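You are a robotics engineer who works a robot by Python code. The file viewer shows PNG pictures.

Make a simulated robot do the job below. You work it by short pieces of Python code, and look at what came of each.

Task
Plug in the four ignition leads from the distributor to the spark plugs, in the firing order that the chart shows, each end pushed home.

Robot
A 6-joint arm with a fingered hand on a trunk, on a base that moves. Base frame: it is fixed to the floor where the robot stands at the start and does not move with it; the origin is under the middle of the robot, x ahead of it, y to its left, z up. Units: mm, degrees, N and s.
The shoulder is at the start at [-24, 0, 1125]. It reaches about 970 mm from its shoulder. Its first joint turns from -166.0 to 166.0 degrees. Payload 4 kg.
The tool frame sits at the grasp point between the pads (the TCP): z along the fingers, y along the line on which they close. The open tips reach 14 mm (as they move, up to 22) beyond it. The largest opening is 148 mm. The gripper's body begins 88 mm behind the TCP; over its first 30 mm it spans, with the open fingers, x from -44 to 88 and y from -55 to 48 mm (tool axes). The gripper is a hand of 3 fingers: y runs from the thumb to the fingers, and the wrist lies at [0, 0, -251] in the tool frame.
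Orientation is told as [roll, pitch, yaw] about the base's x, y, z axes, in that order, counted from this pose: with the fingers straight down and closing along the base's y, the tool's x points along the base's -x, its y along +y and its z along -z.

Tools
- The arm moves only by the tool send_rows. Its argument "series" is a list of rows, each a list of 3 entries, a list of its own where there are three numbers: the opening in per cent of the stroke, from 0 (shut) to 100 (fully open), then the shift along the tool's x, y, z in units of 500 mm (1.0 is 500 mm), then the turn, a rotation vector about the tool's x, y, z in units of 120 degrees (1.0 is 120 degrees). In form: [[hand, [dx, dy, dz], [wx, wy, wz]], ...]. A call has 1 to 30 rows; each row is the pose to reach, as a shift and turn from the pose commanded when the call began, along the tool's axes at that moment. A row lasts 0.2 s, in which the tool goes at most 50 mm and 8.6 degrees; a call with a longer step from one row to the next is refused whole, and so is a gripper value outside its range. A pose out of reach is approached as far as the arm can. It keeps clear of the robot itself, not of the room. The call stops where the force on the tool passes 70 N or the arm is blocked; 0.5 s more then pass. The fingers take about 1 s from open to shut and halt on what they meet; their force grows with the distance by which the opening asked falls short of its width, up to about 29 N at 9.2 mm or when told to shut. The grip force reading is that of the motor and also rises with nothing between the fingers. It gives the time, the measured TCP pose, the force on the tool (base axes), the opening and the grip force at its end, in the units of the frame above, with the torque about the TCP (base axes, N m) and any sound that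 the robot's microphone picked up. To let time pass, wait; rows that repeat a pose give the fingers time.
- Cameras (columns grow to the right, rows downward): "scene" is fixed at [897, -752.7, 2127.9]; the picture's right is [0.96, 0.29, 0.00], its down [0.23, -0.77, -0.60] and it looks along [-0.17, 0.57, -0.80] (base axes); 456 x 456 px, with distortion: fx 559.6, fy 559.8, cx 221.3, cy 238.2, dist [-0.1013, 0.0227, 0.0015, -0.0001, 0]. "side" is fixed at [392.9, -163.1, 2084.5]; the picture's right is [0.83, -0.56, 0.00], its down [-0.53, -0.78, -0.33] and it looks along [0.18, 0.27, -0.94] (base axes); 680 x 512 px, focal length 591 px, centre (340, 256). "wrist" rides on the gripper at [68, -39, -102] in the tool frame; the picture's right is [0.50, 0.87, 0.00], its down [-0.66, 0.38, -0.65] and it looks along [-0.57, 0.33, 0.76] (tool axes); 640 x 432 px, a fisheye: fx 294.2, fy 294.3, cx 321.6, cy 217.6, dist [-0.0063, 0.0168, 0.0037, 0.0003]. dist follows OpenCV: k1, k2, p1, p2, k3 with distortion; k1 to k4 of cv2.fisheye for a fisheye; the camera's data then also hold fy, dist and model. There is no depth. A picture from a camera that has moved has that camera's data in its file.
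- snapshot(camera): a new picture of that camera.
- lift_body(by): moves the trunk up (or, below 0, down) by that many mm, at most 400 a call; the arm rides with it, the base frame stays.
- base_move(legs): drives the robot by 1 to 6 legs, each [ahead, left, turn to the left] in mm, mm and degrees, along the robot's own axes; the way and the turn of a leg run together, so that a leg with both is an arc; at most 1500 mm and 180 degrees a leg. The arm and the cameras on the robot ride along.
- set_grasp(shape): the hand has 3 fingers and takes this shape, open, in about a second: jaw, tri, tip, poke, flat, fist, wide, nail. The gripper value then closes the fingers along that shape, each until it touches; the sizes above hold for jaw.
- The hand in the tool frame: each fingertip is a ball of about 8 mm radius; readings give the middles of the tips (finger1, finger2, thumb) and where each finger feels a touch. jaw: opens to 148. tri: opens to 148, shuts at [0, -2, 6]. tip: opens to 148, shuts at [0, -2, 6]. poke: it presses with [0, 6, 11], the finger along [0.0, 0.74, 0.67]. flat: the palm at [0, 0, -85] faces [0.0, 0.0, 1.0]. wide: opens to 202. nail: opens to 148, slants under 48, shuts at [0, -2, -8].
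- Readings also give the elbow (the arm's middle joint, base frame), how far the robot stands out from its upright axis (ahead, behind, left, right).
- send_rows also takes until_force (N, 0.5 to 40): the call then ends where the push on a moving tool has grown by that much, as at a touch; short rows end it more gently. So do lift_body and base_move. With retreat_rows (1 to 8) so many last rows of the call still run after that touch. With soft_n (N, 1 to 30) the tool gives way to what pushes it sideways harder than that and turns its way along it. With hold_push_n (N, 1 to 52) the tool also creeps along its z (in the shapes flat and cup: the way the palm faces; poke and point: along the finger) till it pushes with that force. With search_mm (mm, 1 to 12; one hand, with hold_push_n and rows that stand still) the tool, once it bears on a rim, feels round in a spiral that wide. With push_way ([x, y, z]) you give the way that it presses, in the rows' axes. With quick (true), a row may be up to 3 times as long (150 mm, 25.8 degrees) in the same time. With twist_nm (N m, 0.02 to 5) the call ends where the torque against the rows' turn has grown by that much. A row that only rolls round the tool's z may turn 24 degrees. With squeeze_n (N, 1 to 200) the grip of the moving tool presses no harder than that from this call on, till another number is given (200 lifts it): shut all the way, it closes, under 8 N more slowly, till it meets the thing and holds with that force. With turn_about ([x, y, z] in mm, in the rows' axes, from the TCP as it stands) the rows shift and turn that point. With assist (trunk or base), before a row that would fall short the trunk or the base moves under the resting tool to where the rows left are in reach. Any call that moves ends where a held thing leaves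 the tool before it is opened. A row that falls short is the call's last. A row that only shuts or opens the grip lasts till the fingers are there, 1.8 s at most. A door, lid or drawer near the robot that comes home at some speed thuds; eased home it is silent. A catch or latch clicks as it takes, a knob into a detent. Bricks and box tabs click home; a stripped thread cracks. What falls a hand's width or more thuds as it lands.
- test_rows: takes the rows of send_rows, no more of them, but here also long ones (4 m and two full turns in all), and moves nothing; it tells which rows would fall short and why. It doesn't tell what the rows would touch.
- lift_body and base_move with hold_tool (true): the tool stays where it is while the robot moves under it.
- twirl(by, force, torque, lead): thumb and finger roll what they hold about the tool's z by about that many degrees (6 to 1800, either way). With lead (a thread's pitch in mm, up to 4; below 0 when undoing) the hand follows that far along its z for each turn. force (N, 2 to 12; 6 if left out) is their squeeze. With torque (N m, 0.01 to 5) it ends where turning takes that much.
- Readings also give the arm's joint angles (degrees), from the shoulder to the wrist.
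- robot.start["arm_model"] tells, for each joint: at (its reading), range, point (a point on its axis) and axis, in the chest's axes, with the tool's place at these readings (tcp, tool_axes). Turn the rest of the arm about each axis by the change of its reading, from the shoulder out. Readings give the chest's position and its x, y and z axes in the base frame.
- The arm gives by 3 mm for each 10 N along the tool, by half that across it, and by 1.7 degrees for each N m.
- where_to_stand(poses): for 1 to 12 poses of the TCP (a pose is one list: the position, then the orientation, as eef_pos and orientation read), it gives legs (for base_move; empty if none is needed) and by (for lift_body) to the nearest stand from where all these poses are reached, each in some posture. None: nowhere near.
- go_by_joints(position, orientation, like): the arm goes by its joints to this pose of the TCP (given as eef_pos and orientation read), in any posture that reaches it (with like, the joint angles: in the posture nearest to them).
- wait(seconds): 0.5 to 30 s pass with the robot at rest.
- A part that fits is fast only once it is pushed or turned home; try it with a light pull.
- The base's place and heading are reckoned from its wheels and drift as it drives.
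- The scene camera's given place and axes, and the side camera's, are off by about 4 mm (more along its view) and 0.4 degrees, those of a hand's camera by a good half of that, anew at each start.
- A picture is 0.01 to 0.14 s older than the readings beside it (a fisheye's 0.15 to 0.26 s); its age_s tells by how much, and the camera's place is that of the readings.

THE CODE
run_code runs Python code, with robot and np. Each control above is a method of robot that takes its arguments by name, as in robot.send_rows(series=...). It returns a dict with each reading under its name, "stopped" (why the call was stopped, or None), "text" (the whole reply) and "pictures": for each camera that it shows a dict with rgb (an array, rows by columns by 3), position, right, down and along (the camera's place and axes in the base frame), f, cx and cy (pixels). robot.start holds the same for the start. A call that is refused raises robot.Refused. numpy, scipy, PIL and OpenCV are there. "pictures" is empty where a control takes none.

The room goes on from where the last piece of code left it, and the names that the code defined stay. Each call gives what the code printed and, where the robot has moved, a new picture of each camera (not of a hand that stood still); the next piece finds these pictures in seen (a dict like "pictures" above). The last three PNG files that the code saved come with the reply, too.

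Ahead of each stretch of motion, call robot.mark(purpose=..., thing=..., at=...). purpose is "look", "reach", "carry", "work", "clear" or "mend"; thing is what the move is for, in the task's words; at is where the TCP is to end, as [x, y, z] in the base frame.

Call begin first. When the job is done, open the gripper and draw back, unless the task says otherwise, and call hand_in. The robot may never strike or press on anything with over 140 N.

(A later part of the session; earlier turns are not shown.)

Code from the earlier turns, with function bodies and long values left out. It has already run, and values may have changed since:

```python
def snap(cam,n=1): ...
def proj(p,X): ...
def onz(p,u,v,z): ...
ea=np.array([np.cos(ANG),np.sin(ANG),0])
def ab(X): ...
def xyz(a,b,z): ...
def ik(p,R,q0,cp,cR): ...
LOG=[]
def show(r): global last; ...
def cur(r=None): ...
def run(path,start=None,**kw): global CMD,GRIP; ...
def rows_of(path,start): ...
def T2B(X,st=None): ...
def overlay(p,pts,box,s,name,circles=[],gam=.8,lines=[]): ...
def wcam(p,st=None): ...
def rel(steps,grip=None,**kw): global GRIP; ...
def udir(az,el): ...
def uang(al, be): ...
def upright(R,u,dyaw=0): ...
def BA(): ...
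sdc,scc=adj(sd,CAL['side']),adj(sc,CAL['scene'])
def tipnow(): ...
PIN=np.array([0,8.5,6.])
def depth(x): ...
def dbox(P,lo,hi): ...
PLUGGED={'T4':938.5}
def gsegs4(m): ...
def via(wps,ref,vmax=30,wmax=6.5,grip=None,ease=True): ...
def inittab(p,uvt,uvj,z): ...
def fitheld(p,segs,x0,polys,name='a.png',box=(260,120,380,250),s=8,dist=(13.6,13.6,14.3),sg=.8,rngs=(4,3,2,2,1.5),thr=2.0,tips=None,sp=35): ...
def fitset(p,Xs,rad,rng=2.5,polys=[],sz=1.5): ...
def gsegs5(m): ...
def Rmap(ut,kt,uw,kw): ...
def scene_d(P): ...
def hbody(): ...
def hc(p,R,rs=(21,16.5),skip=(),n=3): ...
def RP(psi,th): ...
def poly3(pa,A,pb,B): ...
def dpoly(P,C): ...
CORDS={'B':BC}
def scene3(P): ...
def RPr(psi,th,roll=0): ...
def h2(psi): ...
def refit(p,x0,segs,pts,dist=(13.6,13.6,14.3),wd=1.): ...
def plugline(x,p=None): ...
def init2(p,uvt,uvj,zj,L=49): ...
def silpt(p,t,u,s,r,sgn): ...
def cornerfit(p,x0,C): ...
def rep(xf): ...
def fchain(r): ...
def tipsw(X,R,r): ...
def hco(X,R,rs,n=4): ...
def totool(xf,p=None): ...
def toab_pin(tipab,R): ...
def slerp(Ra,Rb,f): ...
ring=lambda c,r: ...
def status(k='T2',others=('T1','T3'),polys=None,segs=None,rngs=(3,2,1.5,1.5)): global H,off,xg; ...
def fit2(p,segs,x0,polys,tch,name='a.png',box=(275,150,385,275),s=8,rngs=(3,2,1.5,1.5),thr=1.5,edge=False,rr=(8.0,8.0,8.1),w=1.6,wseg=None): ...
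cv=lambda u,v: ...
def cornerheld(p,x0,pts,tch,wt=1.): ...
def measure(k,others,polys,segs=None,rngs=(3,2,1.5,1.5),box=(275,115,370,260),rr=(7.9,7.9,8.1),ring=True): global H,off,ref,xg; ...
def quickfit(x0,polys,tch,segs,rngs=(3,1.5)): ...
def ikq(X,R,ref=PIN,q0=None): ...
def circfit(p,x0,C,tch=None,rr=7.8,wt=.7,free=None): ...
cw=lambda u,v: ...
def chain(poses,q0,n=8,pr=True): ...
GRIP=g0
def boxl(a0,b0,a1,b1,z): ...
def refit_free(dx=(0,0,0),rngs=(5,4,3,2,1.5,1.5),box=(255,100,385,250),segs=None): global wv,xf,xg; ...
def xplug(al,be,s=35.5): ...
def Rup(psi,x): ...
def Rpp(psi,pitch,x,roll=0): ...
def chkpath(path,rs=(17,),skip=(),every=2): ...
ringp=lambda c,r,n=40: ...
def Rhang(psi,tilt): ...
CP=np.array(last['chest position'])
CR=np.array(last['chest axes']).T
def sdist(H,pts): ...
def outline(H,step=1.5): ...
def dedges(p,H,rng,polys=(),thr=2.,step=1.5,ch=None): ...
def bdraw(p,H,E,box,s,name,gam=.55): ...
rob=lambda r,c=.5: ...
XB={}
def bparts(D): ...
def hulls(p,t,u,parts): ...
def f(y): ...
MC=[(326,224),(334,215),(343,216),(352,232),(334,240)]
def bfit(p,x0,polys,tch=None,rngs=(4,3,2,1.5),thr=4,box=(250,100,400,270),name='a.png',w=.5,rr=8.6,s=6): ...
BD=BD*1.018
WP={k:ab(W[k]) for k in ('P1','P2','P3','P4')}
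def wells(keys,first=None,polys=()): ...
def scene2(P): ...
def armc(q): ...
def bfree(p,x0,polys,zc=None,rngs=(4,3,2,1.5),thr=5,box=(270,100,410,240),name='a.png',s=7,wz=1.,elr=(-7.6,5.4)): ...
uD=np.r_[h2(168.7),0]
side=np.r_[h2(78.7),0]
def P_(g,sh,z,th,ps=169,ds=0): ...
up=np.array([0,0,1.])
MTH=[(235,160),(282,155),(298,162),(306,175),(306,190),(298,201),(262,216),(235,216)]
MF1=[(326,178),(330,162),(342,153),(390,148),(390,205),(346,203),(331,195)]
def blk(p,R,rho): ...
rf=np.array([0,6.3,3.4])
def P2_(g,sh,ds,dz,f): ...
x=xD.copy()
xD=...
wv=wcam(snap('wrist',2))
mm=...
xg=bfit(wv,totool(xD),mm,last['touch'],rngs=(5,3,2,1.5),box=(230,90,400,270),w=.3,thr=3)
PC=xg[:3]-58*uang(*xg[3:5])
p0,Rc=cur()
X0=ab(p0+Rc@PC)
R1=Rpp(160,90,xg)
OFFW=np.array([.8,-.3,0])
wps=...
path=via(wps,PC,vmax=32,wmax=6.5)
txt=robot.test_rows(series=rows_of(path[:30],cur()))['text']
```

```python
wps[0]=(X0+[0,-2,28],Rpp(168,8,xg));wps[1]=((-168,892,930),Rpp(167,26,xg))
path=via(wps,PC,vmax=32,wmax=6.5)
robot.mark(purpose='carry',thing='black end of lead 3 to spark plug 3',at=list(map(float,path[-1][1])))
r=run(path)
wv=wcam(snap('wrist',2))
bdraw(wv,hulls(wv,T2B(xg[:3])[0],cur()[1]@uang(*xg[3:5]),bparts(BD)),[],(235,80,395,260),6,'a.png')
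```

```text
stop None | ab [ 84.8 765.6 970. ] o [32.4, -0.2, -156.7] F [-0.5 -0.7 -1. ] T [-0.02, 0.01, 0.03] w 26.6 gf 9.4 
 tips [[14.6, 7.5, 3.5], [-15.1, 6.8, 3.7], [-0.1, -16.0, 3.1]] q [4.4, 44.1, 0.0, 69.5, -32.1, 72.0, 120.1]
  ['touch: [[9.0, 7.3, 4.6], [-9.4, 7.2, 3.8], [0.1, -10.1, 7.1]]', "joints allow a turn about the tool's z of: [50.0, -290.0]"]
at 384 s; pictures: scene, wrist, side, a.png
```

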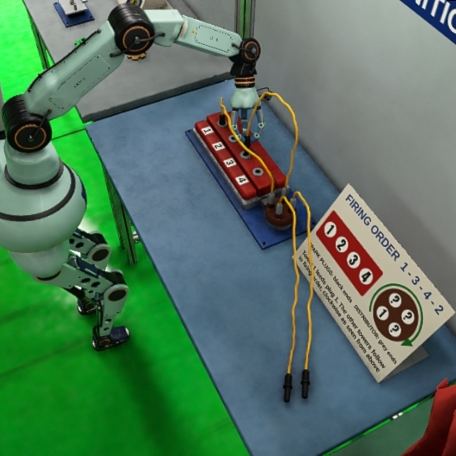

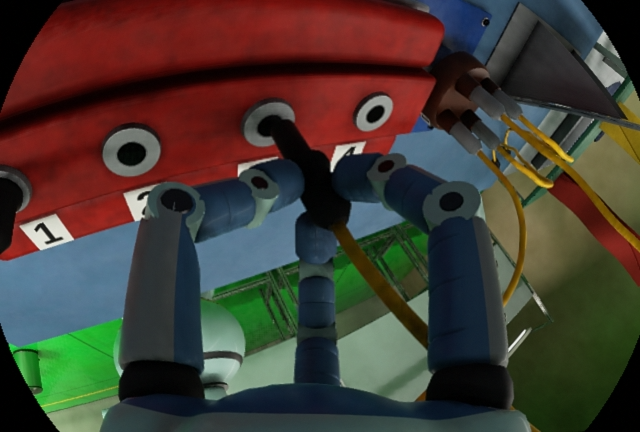

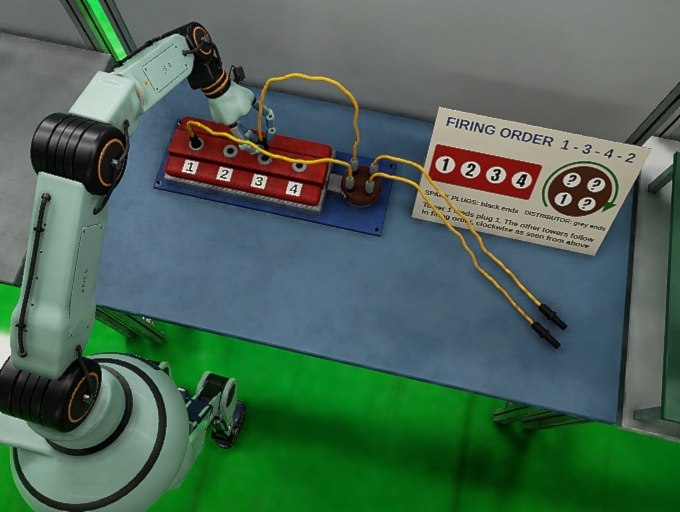

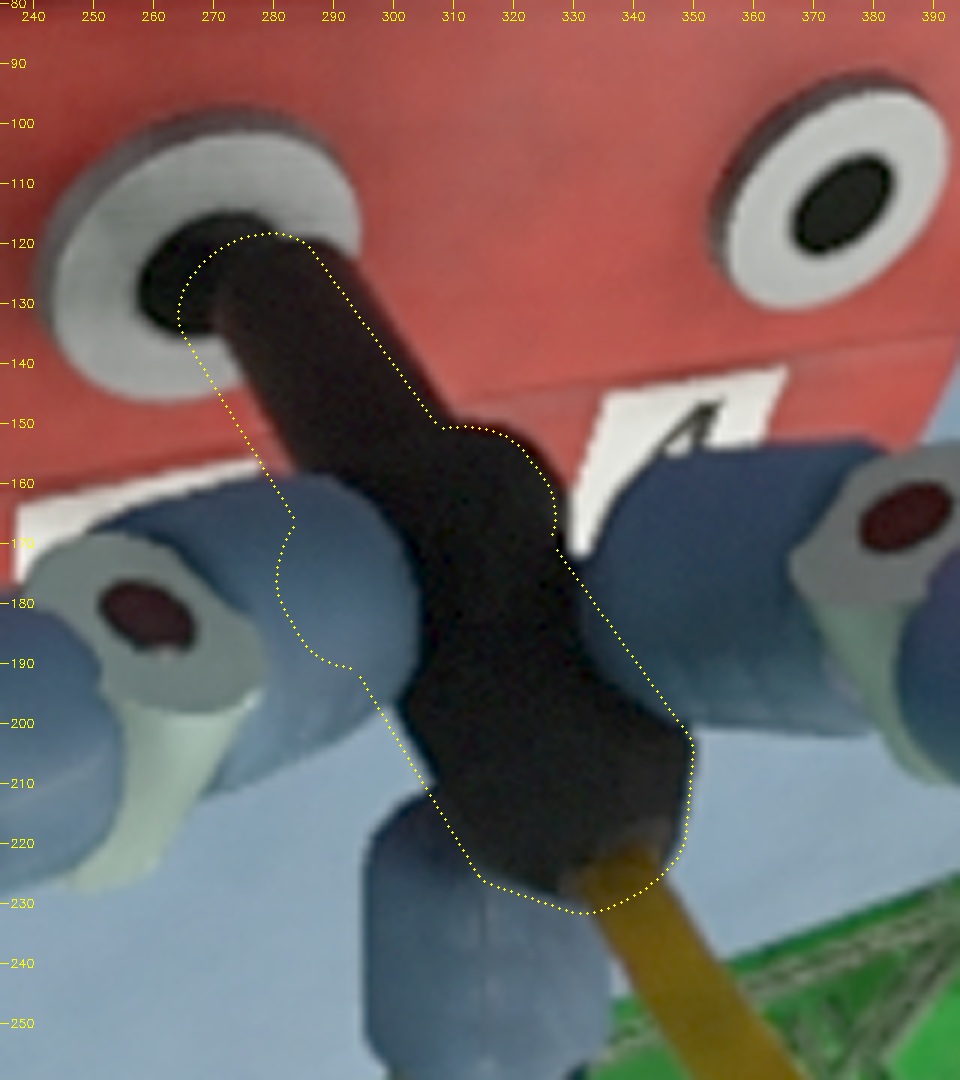

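```python
MH=[(266,140),(266,121),(276,113),(284,116),(286,121),(275,126),(274,138)]
MTH=[(250,157),(288,156),(301,165),(307,179),(306,192),(298,200),(262,214),(250,214)]
MF1=[(329,178),(333,163),(345,152),(390,148),(390,205),(346,202),(334,193)]
tch=np.mean([np.array(l['touch'],float) for l in LOG[-2:]],0)
xg=bfit(wv,xg+[0,4,2,-4,0],[MTH,MF1,MC,MH],tch,rngs=(4,3,2,1.5),name='a.png',box=(235,80,395,260),w=.3);depth(xg)
MS=[(267,140),(268,122),(282,115),(296,120),(310,146),(284,156)]
MTHo=[(145,185),(205,178),(205,240),(140,240)]
off,uv=wells(['P3','P2','P4'],polys=[MS])
H=ab(onz(wv,*uv[0],902.5+off[2]));print('hole',H,'tip-hole',(tipnow()-H).round(1))
```

```text
tool [  0.9 -23.2  53.8  28.2  -0.5] res 0.09 124 (array([ 8.2, 11. , 10.9]), array([58. , 58. , 46.7]))
table tip [ 93.7 763.1 912.2] tilt a,b deg [ 3.7 -2.1]
f1 s 58.9 above axis -3.2 side 13.1
f2 s 58.2 above axis -2.7 side -16.6
th s 48.0 above axis 17.7 side -1.5
P3 [ 1.  -1.5  0. ] 16.2 [ 1.2 -1.9  0. ] 7.8
P2 [ 0.4 -2.1  0. ] 16.3 [ 0.3 -2.5  0. ] 7.9
P4 [ 1.4 -1.5  0. ] 16.3 [ 2.  -1.8  0. ] 7.6
offset [ 0.5 -1.   1.2] res 1.3
hole [ 89.4 760.9 903.7] tip-hole [4.3 2.2 8.5]
at 384 s; pictures: a.png
```

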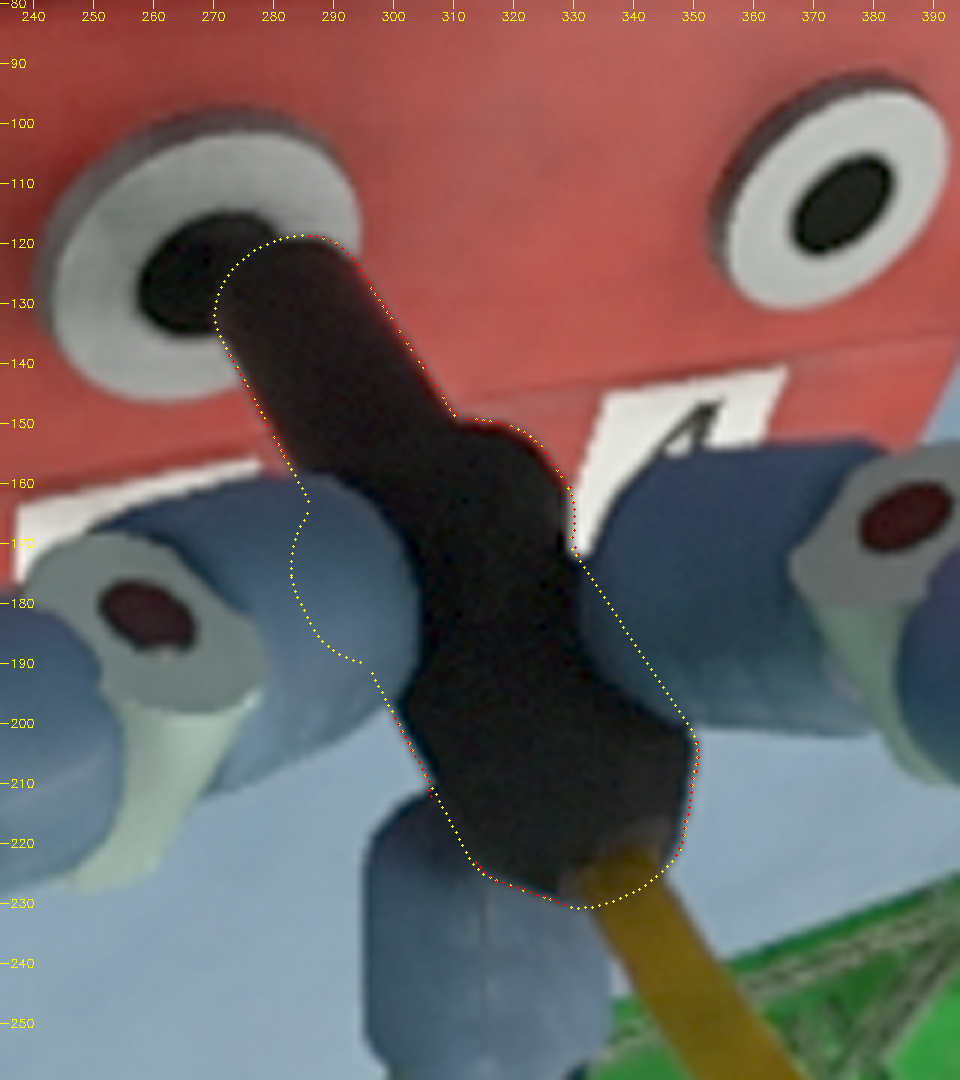

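```python
xp_=xg.copy();xp_[3]-=.7;xp_[:3]=xg[:3]-58*uang(*xg[3:5])+58*uang(*xp_[3:5])
p0,Rc=cur();ref=xp_[:3].copy();R1=upright(Rc,uang(*xp_[3:5]));X0=ab(p0+Rc@ref);Ht=H+[.2,-.3,0]
path=[(GRIP,xyz(*(X0+(Ht+[0,0,5.5]-X0)*f_))-slerp(Rc,R1,f_)@ref,slerp(Rc,R1,f_)) for f_ in (.5,1)]
path+=[(GRIP,xyz(*(Ht+[0,0,z]))-R1@ref,R1) for z in (3.5,1,-2,-6,-11,-16,-21)]
robot.mark(purpose='work',thing='black end of lead 3 onto spark plug 3',at=list(map(float,xyz(*(Ht+[0,0,-35]))-R1@ref)))
r=run(path,until_force=5);xg=xp_
wv=wcam(snap('wrist',2))
print(tipnow(),tipnow()-H)
bdraw(wv,hulls(wv,T2B(xg[:3])[0],cur()[1]@uang(*xg[3:5]),bparts(BD)),[],(235,80,395,260),6,'a.png')
```

```text
stop stopped in row 9: the force on the tool changed by as much as was asked; the commanded pose now lies on the row's line, as far along as the tool got | ab [ 83.7 760.2 950.7] o [27.8, 0.9, -156.8] F [ 0.1  1.6 -0.4] T [0.0, -0.01, 0.01] w 26.5 gf 9.0 
 tips [[16.9, 7.8, 3.2], [-14.2, 7.1, 4.2], [-0.1, -14.8, 3.1]] q [5.8, 42.6, 0.0, 74.1, -29.0, 65.7, 119.8]
  ['touch: [[10.6, 6.1, 3.9], [-8.0, 6.5, 4.1], [-0.4, -10.2, 7.0]]', "joints allow a turn about the tool's z of: [50.0, -290.0]", "stopped in row 9: the force on the tool changed by as much as was asked; the commanded pose now lies on the row's line, as far along as the tool got"]
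[ 89.4 760.2 892.3] [ -0.   -0.8 -11.4]
at 386 s; pictures: scene, wrist, side, a.png
```

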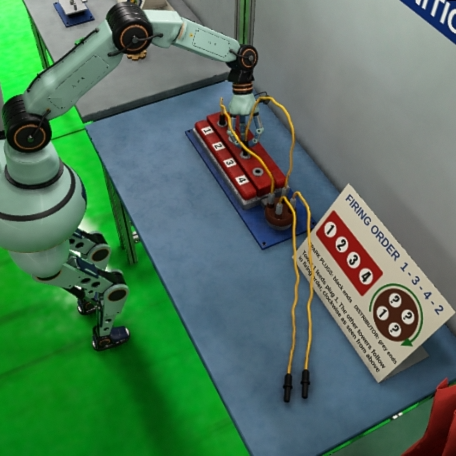

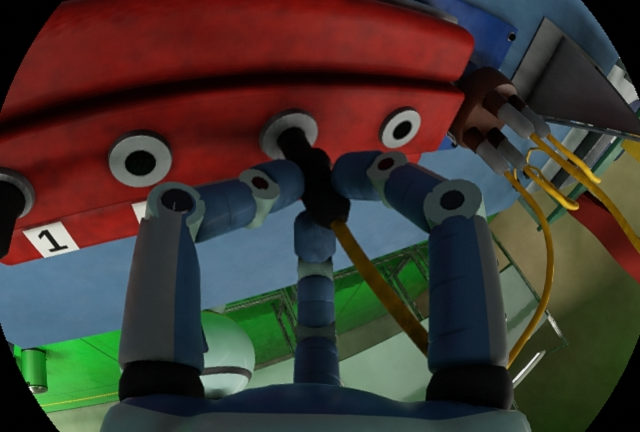

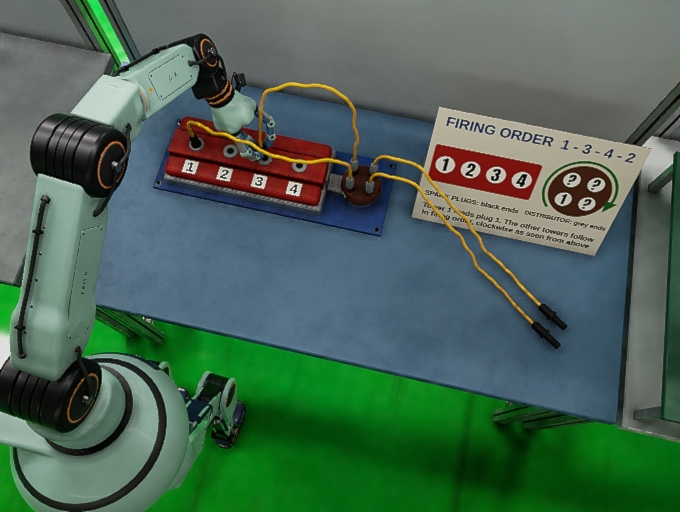

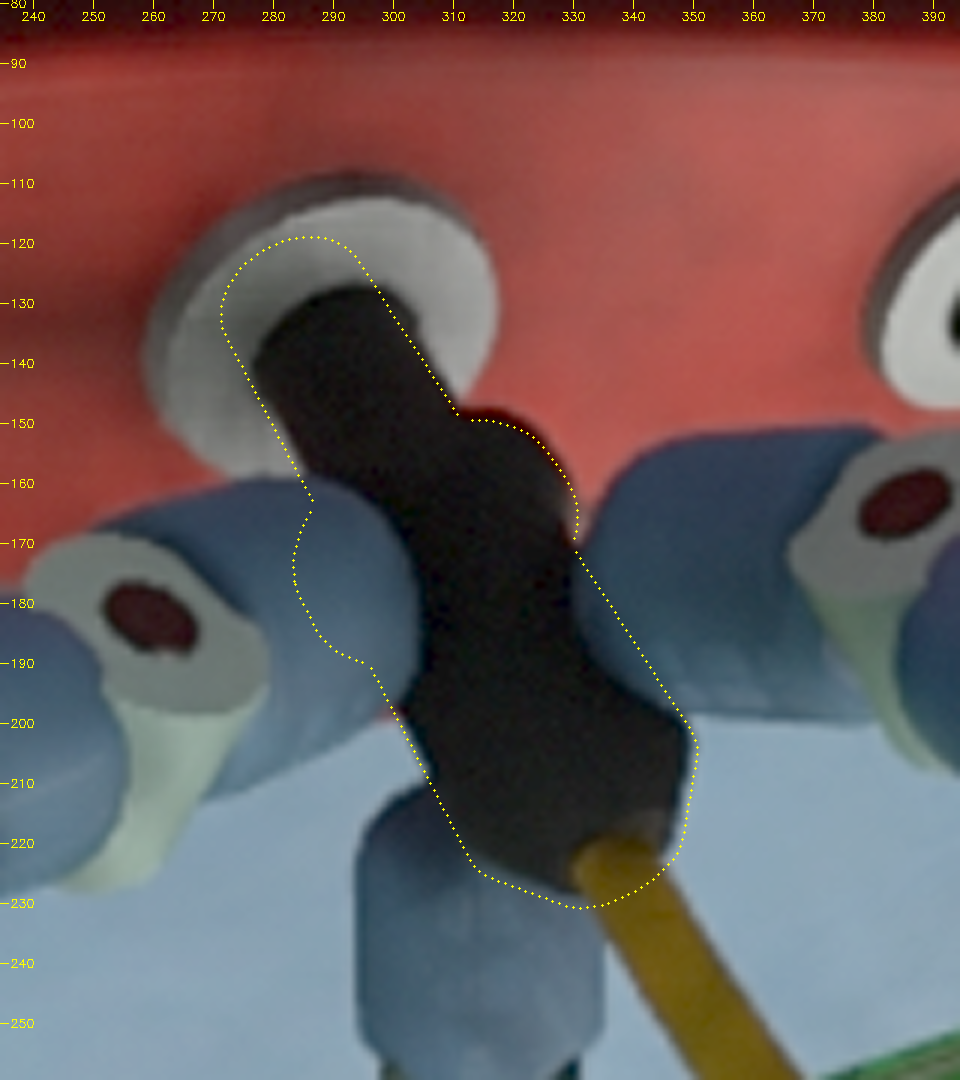

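```python
r=rel([[0,min(1,z/4),-z] for z in (2,6,10,14,18,22,26,30,34)],grip=3,squeeze_n=16,until_force=22)
wv=wcam(snap('wrist',2))
print(tipnow(),tipnow()-H)
bdraw(wv,hulls(wv,T2B(xg[:3])[0],cur()[1]@uang(*xg[3:5]),bparts(BD)),[],(235,100,395,260),6,'a.png')
```

```text
stop None | ab [ 82.8 761.3 925.5] o [28.1, 1.2, -156.8] F [-0.2  2.6 17.4] T [-0.06, -0.03, 0.0] w 27.2 gf 16.2 
 tips [[15.3, 7.4, 2.1], [-13.5, 8.4, 3.4], [-0.1, -11.2, 0.6]] q [5.6, 45.0, 0.0, 74.2, -29.9, 63.4, 121.6]
  ['touch: [[11.9, 8.4, 3.5], [-7.5, 8.1, 3.0], [0.2, -6.4, 3.7]]', "joints allow a turn about the tool's z of: [50.0, -290.0]", 'heard: snap']
[ 88.8 761.4 867.2] [ -0.6   0.5 -36.5]
at 388 s; pictures: scene, wrist, side, a.png
```

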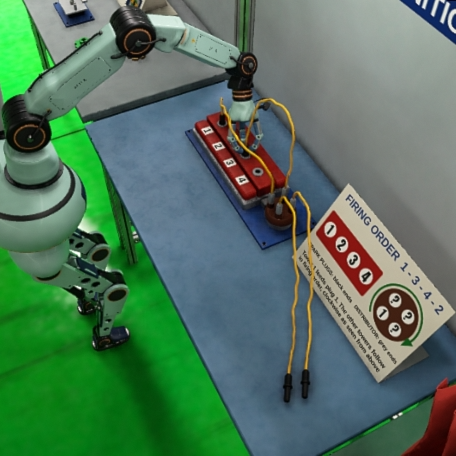

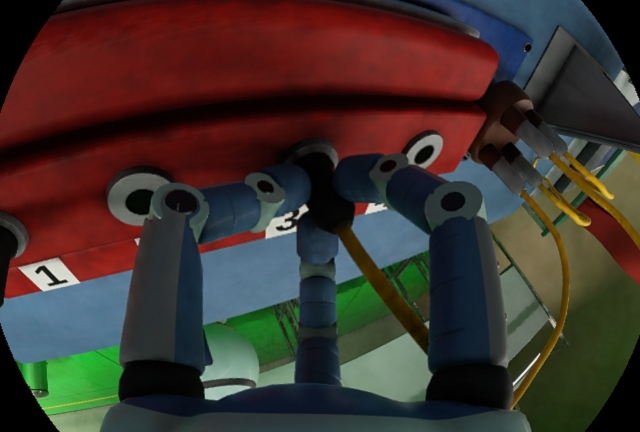

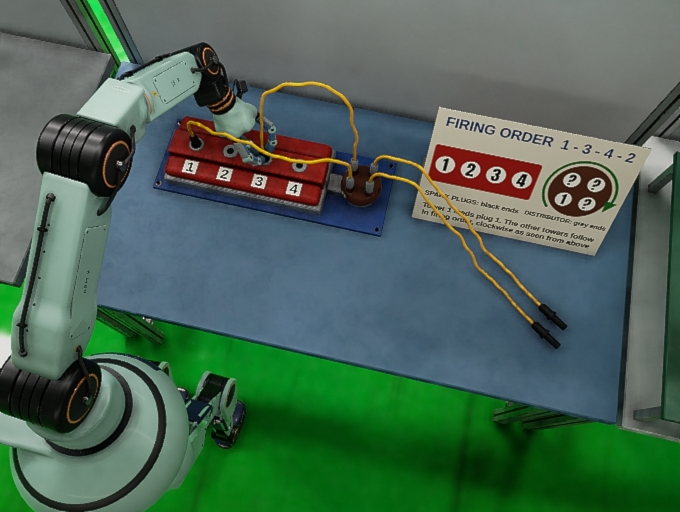

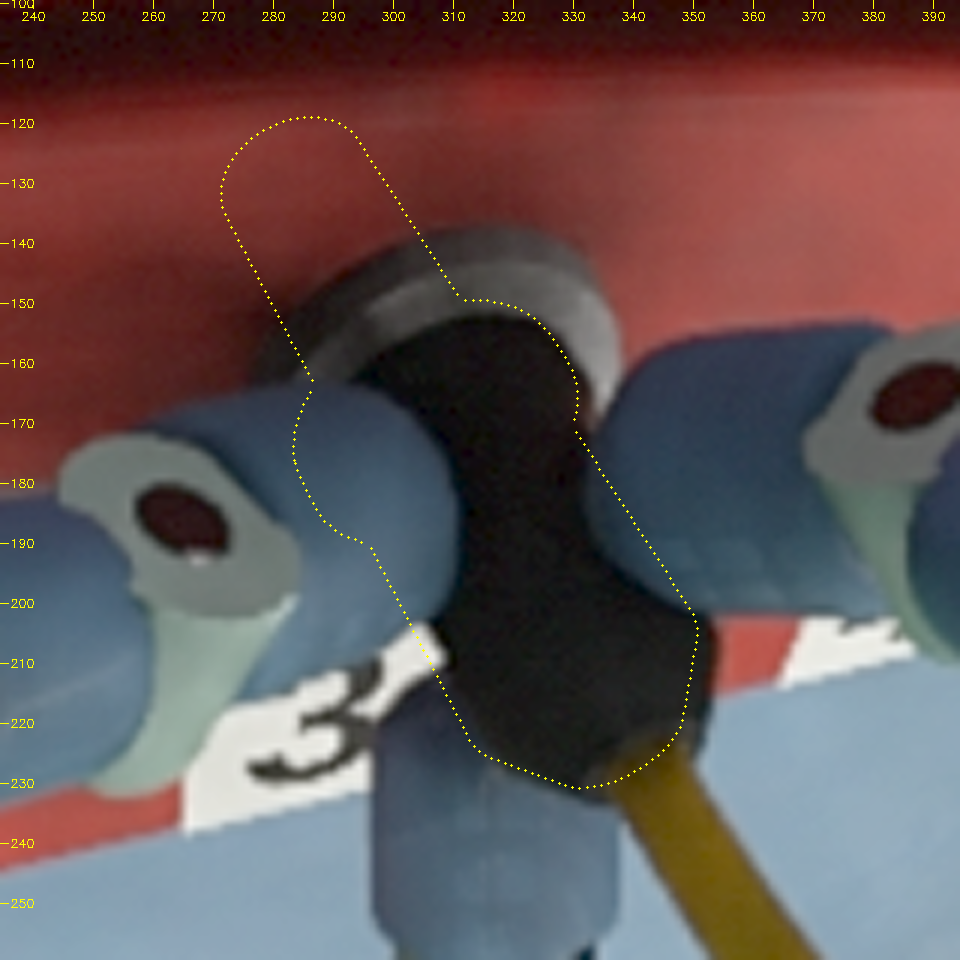

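```python
robot.mark(purpose='work',thing='light pull on the black end of lead 3',at=list(map(float,cur()[0]+xyz(0,0,3))))
z0=cur()[0][2]
r=rel([[0,0,z] for z in (4,8,11.3,11.3,11.3,11.3)],squeeze_n=12)
Fz=np.array(r['mean force'])[2];print(Fz,cur()[0][2]-z0)
wv=wcam(snap('wrist',1));overlay(wv,[],(255,120,375,240),6,'c.png',gam=.55)
PLUGGED['P3']=938
xB=np.array([1,-23.5,54,28,0.])
for a in (130,150,180):
    cp=CP+ea*(a+79);print('stand',a)
    for k in 'BC':
        x=XB[k];R=RP(x[3]%360,37);X=x[:3]-59*ab(udir(*x[3:]));q,e=ik(xyz(*X)-R@PIN,R,np.array([45,55,0,70,-60,60,-70.]),cp,CR);print(' ',k,q.round(),round(e,1),hc(xyz(*X)-R@PIN,R,rs=(24,),skip=('table',),n=2))
    for k,pss in (('P2',(125,140,160,200)),('P4',(150,200,250))):
        for ps in pss:
            R=Rpp(ps,90,xB);pt_=xyz(*(WP[k]+[0,0,-34]))-R@xB[:3];q,e=ik(pt_,R,np.array([0,40,0,75,-25,65,110.]),cp,CR);q2,e2=ik(pt_+[0,0,200],R,q,cp,CR);print(' ',k,ps,q.round(),round(e,1),q2[3].round(),round(e2,1),[(k_,d) for k_,d,_ in hc(pt_,R,rs=(17,),skip=('ridge','cover'),n=2)])
```

```text
stop None | ab [ 83.1 761.1 928.6] o [27.8, 0.9, -156.8] F [-1.2  1.  -1. ] T [0.05, 0.06, -0.02] w 25.8 gf 12.3 
 tips [[15.7, 7.5, 3.1], [-14.0, 6.3, 3.2], [-0.6, -13.7, 2.7]] q [5.8, 44.7, 0.0, 74.2, -29.4, 63.7, 121.0]
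  ['mean force: [0.51, 1.71, -1.57]', 'touch: [[9.8, 6.7, 2.9], [-9.3, 7.1, 3.9], [-0.2, -9.5, 6.5]]', "joints allow a turn about the tool's z of: [50.0, -290.0]"]
-1.57 3.1000000000000227
stand 130
  B [ 43.  75.   0.  43. -56.  61. -68.] 0.0 [('cordB', 44.1, [0, 38, -112]), ('cordC', 55.4, [40, 23, -58])]
  C [ 44.  67.   0.  61. -62.  55. -59.] 0.0 [('cordC', 45.7, [0, 38, -98]), ('cordB', 59.8, [-19, 33, -112])]
  P2 125 [-15.  64.   0.  36. -11. 100. 162.] 0.0 29.0 19.9 [('cordA', 11.8), ('bootP3', 36.7)]
  P2 140 [-17.  59.   0.  45. -16.  93. 151.] 0.0 28.0 9.1 [('cordA', 0.6), ('bootP1', 30.0)]
  P2 160 [-20.  53.   0.  58. -23.  82. 139.] 0.0 40.0 0.0 [('cordA', -10.8), ('bootP1', 7.0)]
  P2 200 [-23.  41.   0.  83. -38.  57. 117.] 0.0 71.0 0.0 [('cordA', -29.5), ('bootP1', 8.3)]
  P4 150 [ -5.  49.   0.  65. -24.  77. 136.] 0.0 50.0 0.0 [('bootP3', 18.6), ('cordA', 44.6)]
  P4 200 [ -7.  35.   0.  94. -42.  45. 109.] 0.0 83.0 0.0 [('cordA', -10.9), ('bootP3', 8.4)]
  P4 250 [  1.  27.   0. 112. -51.  12.  69.] 0.0 101.0 0.0 [('cordA', -33.2), ('bootP3', 35.5)]
stand 150
  B [ 41.  71.   0.  50. -58.  60. -64.] 0.0 [('cordB', 44.1, [0, 38, -112]), ('cordC', 55.4, [40, 23, -58])]
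  C [ 43.  65.   0.  66. -64.  54. -55.] 0.0 [('cordC', 45.7, [0, 38, -98]), ('cordB', 59.8, [-19, 33, -112])]
  P2 125 [-17.  66.   0.  31. -10. 103. 163.] 0.0 28.0 23.2 [('cordA', 11.8), ('bootP3', 36.7)]
  P2 140 [-19.  61.   0.  41. -16.  95. 152.] 0.0 27.0 13.1 [('cordA', 0.6), ('bootP1', 30.0)]
  P2 160 [-22.  55.   0.  55. -23.  84. 140.] 0.0 35.0 0.0 [('cordA', -10.8), ('bootP1', 7.0)]
  P2 200 [-25.  42.   0.  81. -37.  59. 118.] 0.0 69.0 0.0 [('cordA', -29.5), ('bootP1', 8.3)]
  P4 150 [ -7.  50.   0.  65. -23.  78. 137.] 0.0 49.0 0.0 [('bootP3', 18.6), ('cordA', 44.6)]
  P4 200 [ -9.  36.   0.  94. -42.  46. 110.] 0.0 82.0 0.0 [('cordA', -10.9), ('bootP3', 8.4)]
  P4 250 [ -2.  27.   0. 112. -54.  13.  73.] 0.0 101.0 0.0 [('cordA', -33.2), ('bootP3', 35.5)]
stand 180
  B [ 39.  68.   0.  59. -60.  59. -58.] 0.0 [('cordB', 44.1, [0, 38, -112]), ('cordC', 55.4, [40, 23, -58])]
  C [ 41.  62.   0.  72. -65.  54. -51.] 0.0 [('cordC', 45.7, [0, 38, -98]), ('cordB', 59.8, [-19, 33, -112])]
  P2 125 [-19.  75.   0.  12. -10. 112. 164.] 0.1 27.0 28.8 [('cordA', 11.8), ('bootP3', 36.7)]
  P2 140 [-21.  65.   0.  33. -15. 100. 153.] 0.0 26.0 19.5 [('cordA', 0.6), ('bootP1', 30.0)]
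  P2 160 [-24.  58.   0.  49. -22.  87. 141.] 0.0 23.0 0.5 [('cordA', -10.8), ('bootP1', 7.0)]
  P2 200 [-27.  44.   0.  77. -36.  62. 118.] 0.0 64.0 0.0 [('cordA', -29.5), ('bootP1', 8.3)]
  P4 150 [-10.  50.   0.  63. -23.  79. 139.] 0.0 47.0 0.0 [('bootP3', 18.6), ('cordA', 44.6)]
  P4 200 [-12.  36.   0.  92. -41.  49. 112.] 0.0 81.0 0.0 [('cordA', -10.9), ('bootP3', 8.4)]
  P4 250 [ -6.  27.   0. 111. -56.  15.  78.] 0.0 100.0 0.0 [('cordA', -33.2), ('bootP3', 35.5)]
at 390 s; pictures: scene, wrist, side, c.png
```

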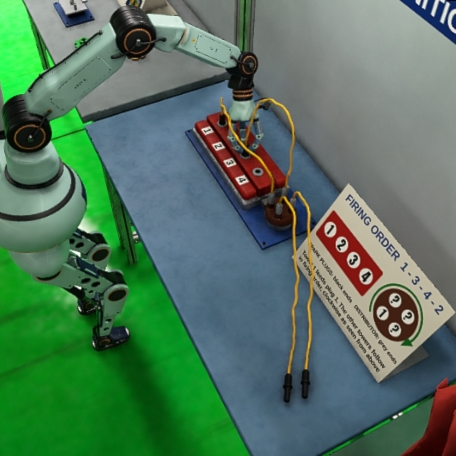

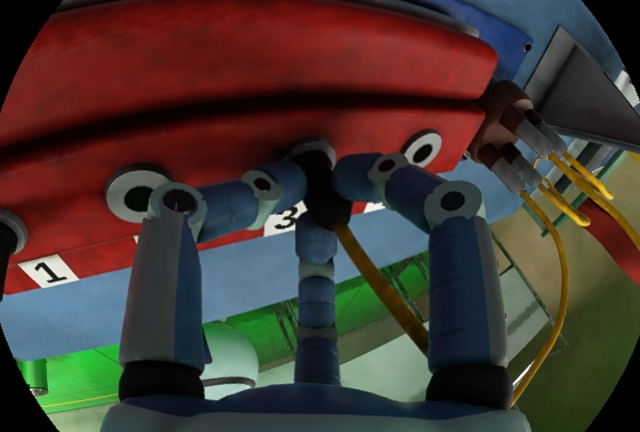

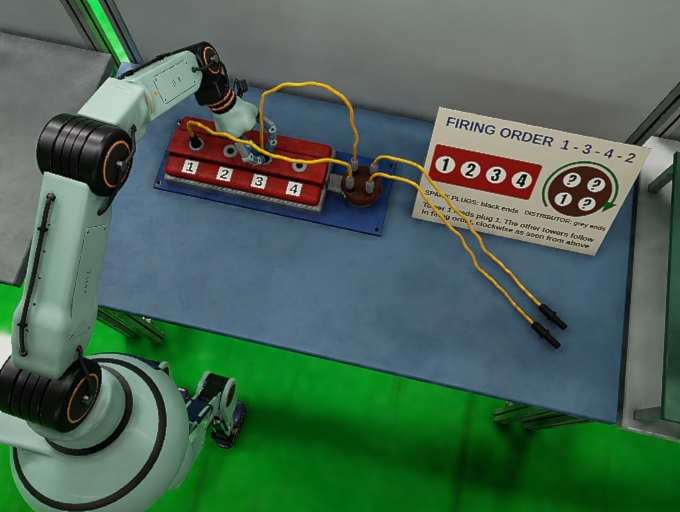

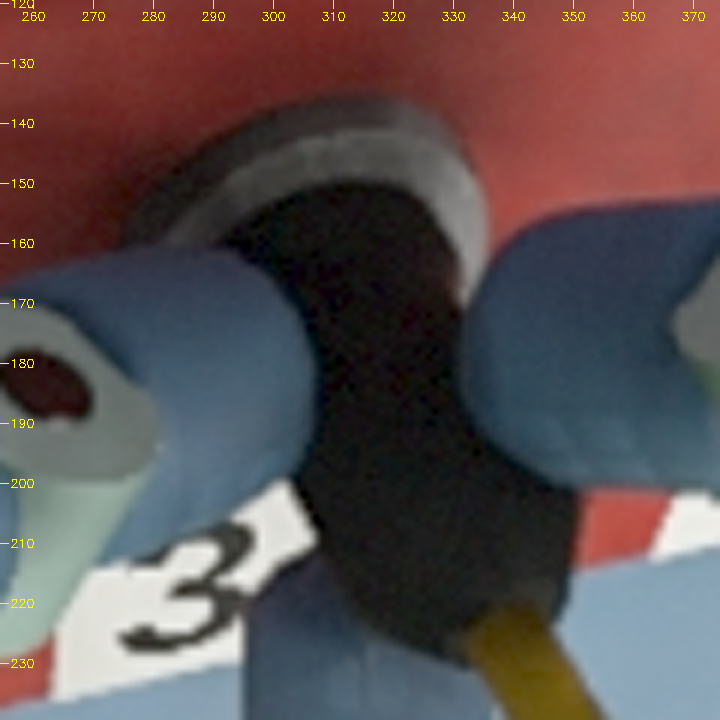

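```python
r=rel([[0,0,z] for z in (1.5,1.5,1.5)])
Fz=np.array(r['mean force'])[2]
if Fz<-2:
    CORDS['D']=np.array([[89,762,938],[90,768,1000],[98,790,1070],[130,825,1125],[200,840,1135],[265,825,1085],[288,795,1000],[290,784,938]],float)
    p0,Rc=cur();X0=ab(p0);Z=np.zeros(3)
    path=[(23,p0+[0,0,-1.5],Rc)]*2
    GRIP=23
    path+=via([(X0+[0,0,14],Rc),(X0+[-18,10,38],Rc),((48,786,1010),Rc),((42,782,1100),RP(170,105)),((90,670,1112),RP(215,92)),((250,560,1060),RP(275,78)),((430,520,990),RP(318,58))],Z,vmax=38,wmax=7.5)
    chkpath(path,rs=(25,),skip=('ridge','bootP3'),every=2)
    txt=robot.test_rows(series=rows_of(path[::2],cur()))['text'];print(txt[:200])
```

```text
stop None | ab [ 84.  761.9 929.1] o [27.8, 0.9, -156.8] F [-1.1  0.  -4.7] T [0.05, 0.03, -0.01] w 26.2 gf 12.2 
 tips [[14.5, 7.0, 3.2], [-14.0, 6.3, 3.2], [-0.4, -15.6, 2.8]] q [5.8, 44.7, 0.0, 74.1, -29.4, 63.9, 120.9]
  ['mean force: [0.24, 0.49, -4.72]', 'touch: [[10.7, 6.9, 4.3], [-9.1, 7.3, 4.3], [0.8, -8.5, 6.0]]', "joints allow a turn about the tool's z of: [50.0, -290.0]"]
0 [ 84. 762. 928.] [  6.  45.   0.  74. -30.  64. 121.] 0.0 [('cordD', 6.7), ('cover', 10.2)]
2 [ 84. 762. 944.] [  6.  43.   0.  74. -29.  65. 120.] 0.0 [('cordD', 7.6), ('cordA', 11.4)]
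4 [  49.  786. 1004.] [  3.  43.   0.  65. -27.  75. 118.] 0.0 [('cordA', 10.4), ('cordD', 24.9)]
6 [  43.  784. 1078.] [  5.  35.   0.  64. -19.  78. 105.] 0.0 [('cordD', 26.8), ('cordA', 34.6)]
8 [  44.  773. 1104.] [  8.  30.   0.  68. -12.  75.  88.] 0.0 [('cordD', 37.6), ('cordA', 45.4)]
10 [  57.  737. 1109.] [12. 23.  0. 78. -7. 70. 69.] 0.0 [('cordA', 32.8), ('cordD', 43.4)]
12 [  77.  692. 1112.] [17. 17.  0. 87. -2. 66. 48.] 0.0 [('cordA', 37.6), ('cordD', 67.2)]
14 [  99.  658. 1111.] [22. 15.  0. 91.  2. 67. 27.] 0.0 [('cordA', 37.9), ('cordD', 93.0)]
16 [ 130.  628. 1104.] [27. 15.  0. 92.  2. 69.  8.] 0.0 [('cordA', 48.5), ('cordD', 116.7)]
18 [ 169.  600. 1090.] [ 32.  17.   0.  92.   1.  70. -11.] 0.0 [('cordA', 61.9), ('cordD', 144.0)]
20 [ 213.  575. 1073.] [ 37.  20.   0.  91.  -1.  71. -29.] 0.0 [('cordA', 80.1), ('cordD', 179.3)]
22 [ 259.  557. 1057.] [ 40.  24.   0.  88.  -5.  71. -45.] 0.0 [('cordA', 102.2), ('cordC', 162.8)]
24 [ 310.  541. 1038.] [ 42.  28.   0.  86. -14.  69. -55.] 0.0 [('cordA', 120.2), ('cordC', 141.6)]
26 [ 367.  529. 1015.] [ 43.  33.   0.  84. -22.  64. -65.] 0.0 [('cordC', 123.3), ('cordA', 133.3)]
28 [419. 521. 994.] [ 45.  38.   0.  81. -30.  59. -73.] 0.0 [('cordC', 110.1), ('cordB', 150.2)]
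29 [430. 520. 990.] [ 46.  39.   0.  81. -32.  58. -75.] 0.0 [('cordC', 107.3), ('cordB', 147.4)]
rows 30 max joint step 11.0
every row is in reach
fingertips at the last pose, as now bent (base frame): [[650.0, 54.0, 987.0], [679.0, 54.0, 988.0], [665.0, 35.0, 999.0]]
at 390 s; pictures: scene, wrist, side
```

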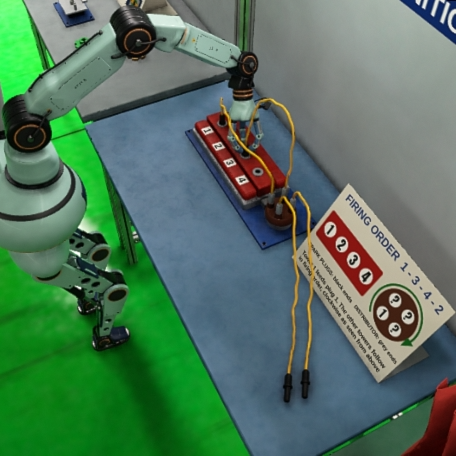

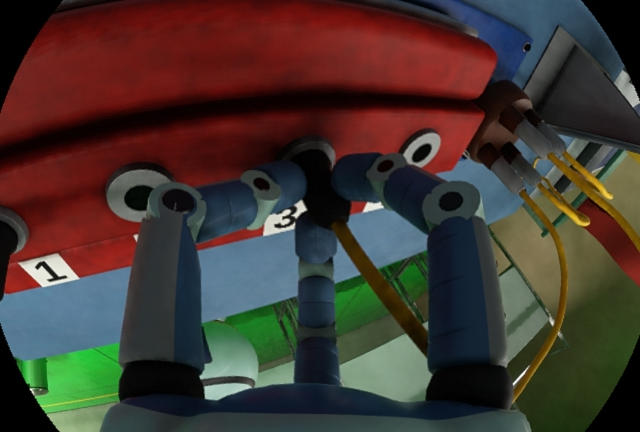

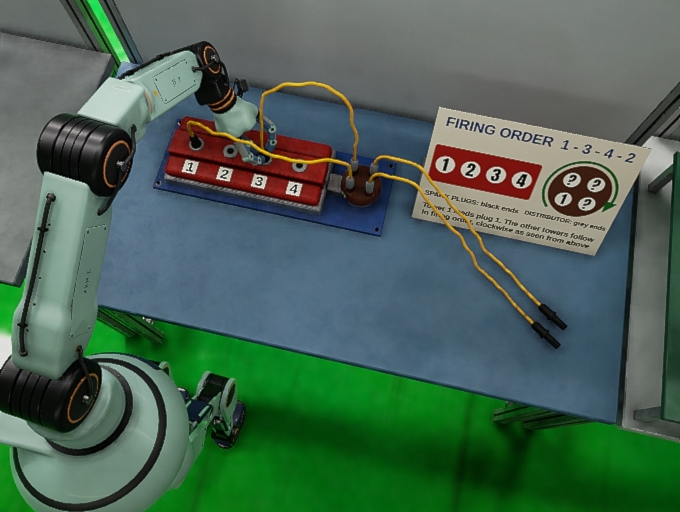

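```python
pre=[(23,p0+xyz(*d_),Rc) for d_ in ((0,0,-2),(0,0,-2),(0,0,6),(-2,1,19),(-13,8,35),(-27,18,58))]
path2=pre+[p_ for p_ in path[4:]]
robot.mark(purpose='clear',thing='black end of lead 3',at=list(map(float,xyz(42,782,1100))))
r=run(path2[:10])
if not r.get('stopped'):
    robot.mark(purpose='reach',thing='black end of lead 2',at=list(map(float,xyz(644,520,990))))
    r=run(path2[10:],start=CMD)
if not r.get('stopped'):
    r=show(robot.base_move(legs=[[6,-214,0]]))
    print(r['robot x, y, heading'],ab(np.array(r['robot x, y, heading'][:2]+[0])))
    CP=np.array(last['chest position']);CR=np.array(last['chest axes']).T
    S=snap('side',4);sd_=dict(sdc);sd_['rgb']=S['rgb'];overlay(sd_,[],(150,60,410,210),4,'a.png',gam=.7)
    S=snap('scene',4);sc_=dict(scc);sc_['rgb']=S['rgb'];overlay(sc_,[],(190,70,320,220),6,'b.png',gam=.7)
    wv=wcam(snap('wrist',2))
```

```text
stop None | ab [  42.2  780.3 1104.9] o [14.4, -0.1, -145.7] F [ 0.9 -0.2  0.9] T [0.01, 0.0, 0.01] w 34.3 gf 0.0 
 tips [[20.5, 12.1, 6.2], [-22.4, 11.7, 5.4], [-0.4, -24.5, 5.9]] q [6.8, 32.2, 0.0, 63.4, -13.8, 78.1, 96.2]
  ["joints allow a turn about the tool's z of: [70.0, -260.0]"]
stop None | ab [428.2 517.7 990.8] o [-31.9, 0.3, 0.9] F [0.1 1.1 0. ] T [0.0, -0.01, 0.02] w 34.3 gf 0.1 
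 tips [[20.5, 12.1, 6.2], [-22.4, 11.7, 5.4], [-0.4, -24.5, 5.9]] q [45.6, 38.5, 0.0, 80.9, -31.5, 58.5, -74.7]
  ["joints allow a turn about the tool's z of: [240.0, -90.0]"]
stop None | ab [642.  529.6 990.3] o [-31.9, 0.3, 0.9] F [-0.5  0.5 -0.1] T [0.04, 0.02, -0.04] w 34.3 gf 0.1 
 tips [[20.5, 12.1, 6.2], [-22.4, 11.7, 5.4], [-0.4, -24.5, 5.9]] q [45.6, 38.4, 0.0, 81.0, -31.6, 58.4, -74.5]
[245.2, 49.3, 44.1] [131.5 212.7   0. ]
at 400 s; pictures: scene, wrist, side, a.png, b.png
```

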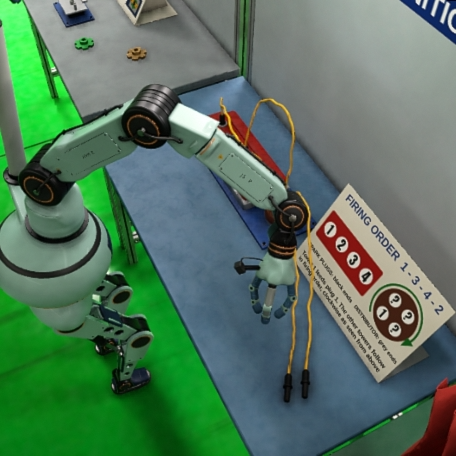

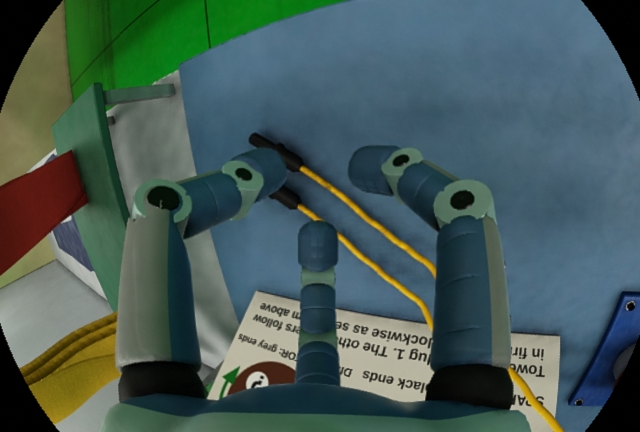

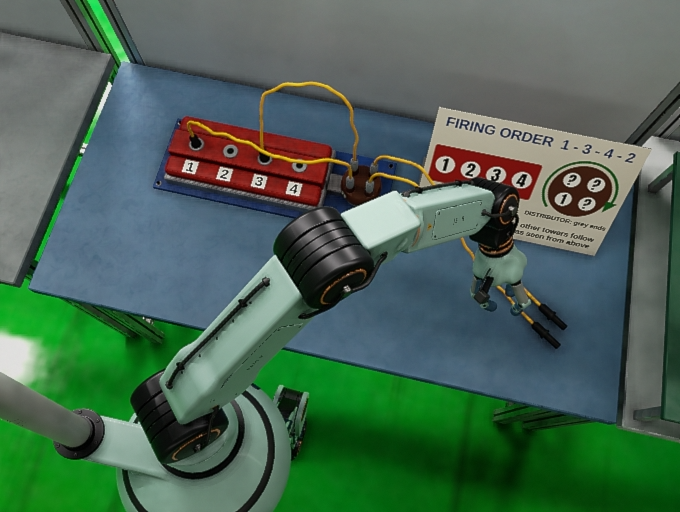

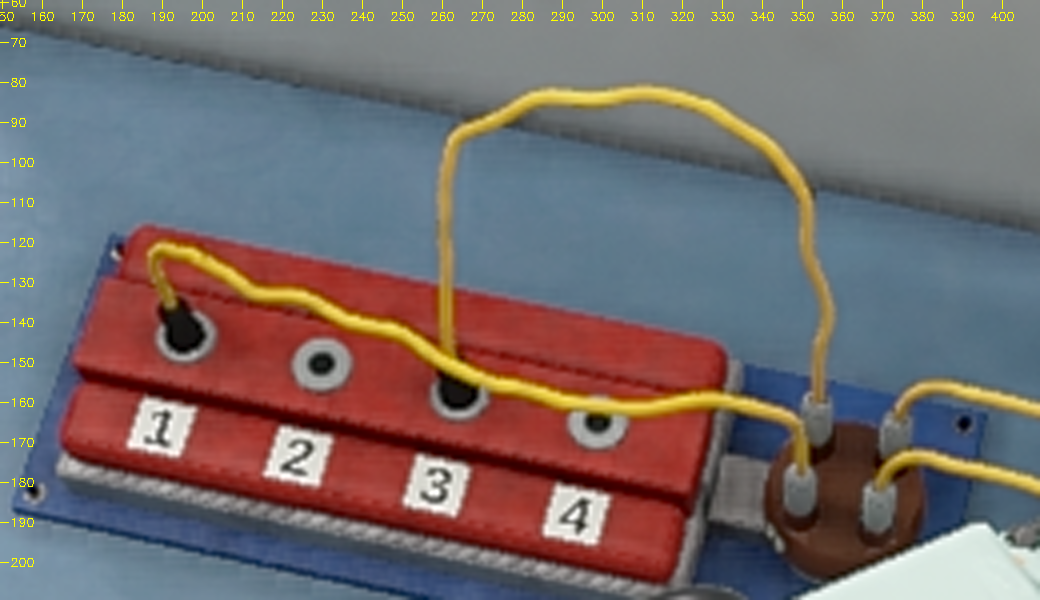

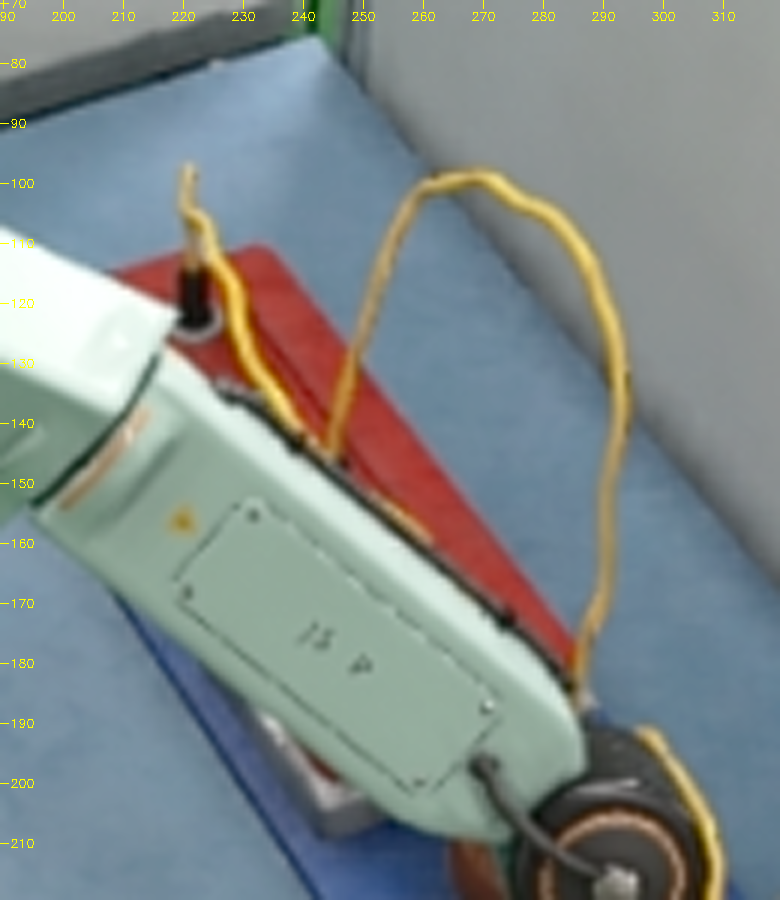

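```python
A_=[(261,135),(261,115),(262,98),(270,90),(287,83),(310,82.5),(326,86),(342,96),(351,110),(352,125),(356,137),(354.5,150)]
B_=[(245,145),(248.5,131),(252,118),(256,106),(260,100.5),(269,99),(276,102.5),(283,106),(289,115),(293,128),(293.5,138),(290.5,150),(290,168),(287,180)]
Dc=poly3(sd_,A_,sc_,B_);print(Dc.round(0))
for k in 'BC':
    x=XB[k];print(k,proj(wv,xyz(*x[:3])).round(),proj(wv,xyz(*(x[:3]-70*ab(udir(*x[3:]))))).round())
bdraw(wv,hulls(wv,xyz(*XB['B'][:3]),udir(*XB['B'][3:5]),bparts(BD))+hulls(wv,xyz(*XB['C'][:3]),udir(*XB['C'][3:5]),bparts(BD)),[],(230,110,350,240),7,'a.png')
```

```text
[[  91.  767.  992.    0.]
 [  97.  776. 1057.    0.]
 [  16.  965.  815.    5.]
 [  38.  973.  846.    0.]
 [ 112.  903.  994.    0.]
 [ 174.  872. 1059.    4.]
 [ 208.  871. 1059.    8.]
 [ 245.  855. 1059.   10.]
 [ 270.  827. 1059.    8.]
 [ 279.  794. 1059.    0.]
 [ 289.  791. 1022.    0.]
 [ 288.  789.  972.    0.]]
B [257. 173.] [301. 204.]
C [257. 137.] [304. 166.]
at 400 s; pictures: a.png
```

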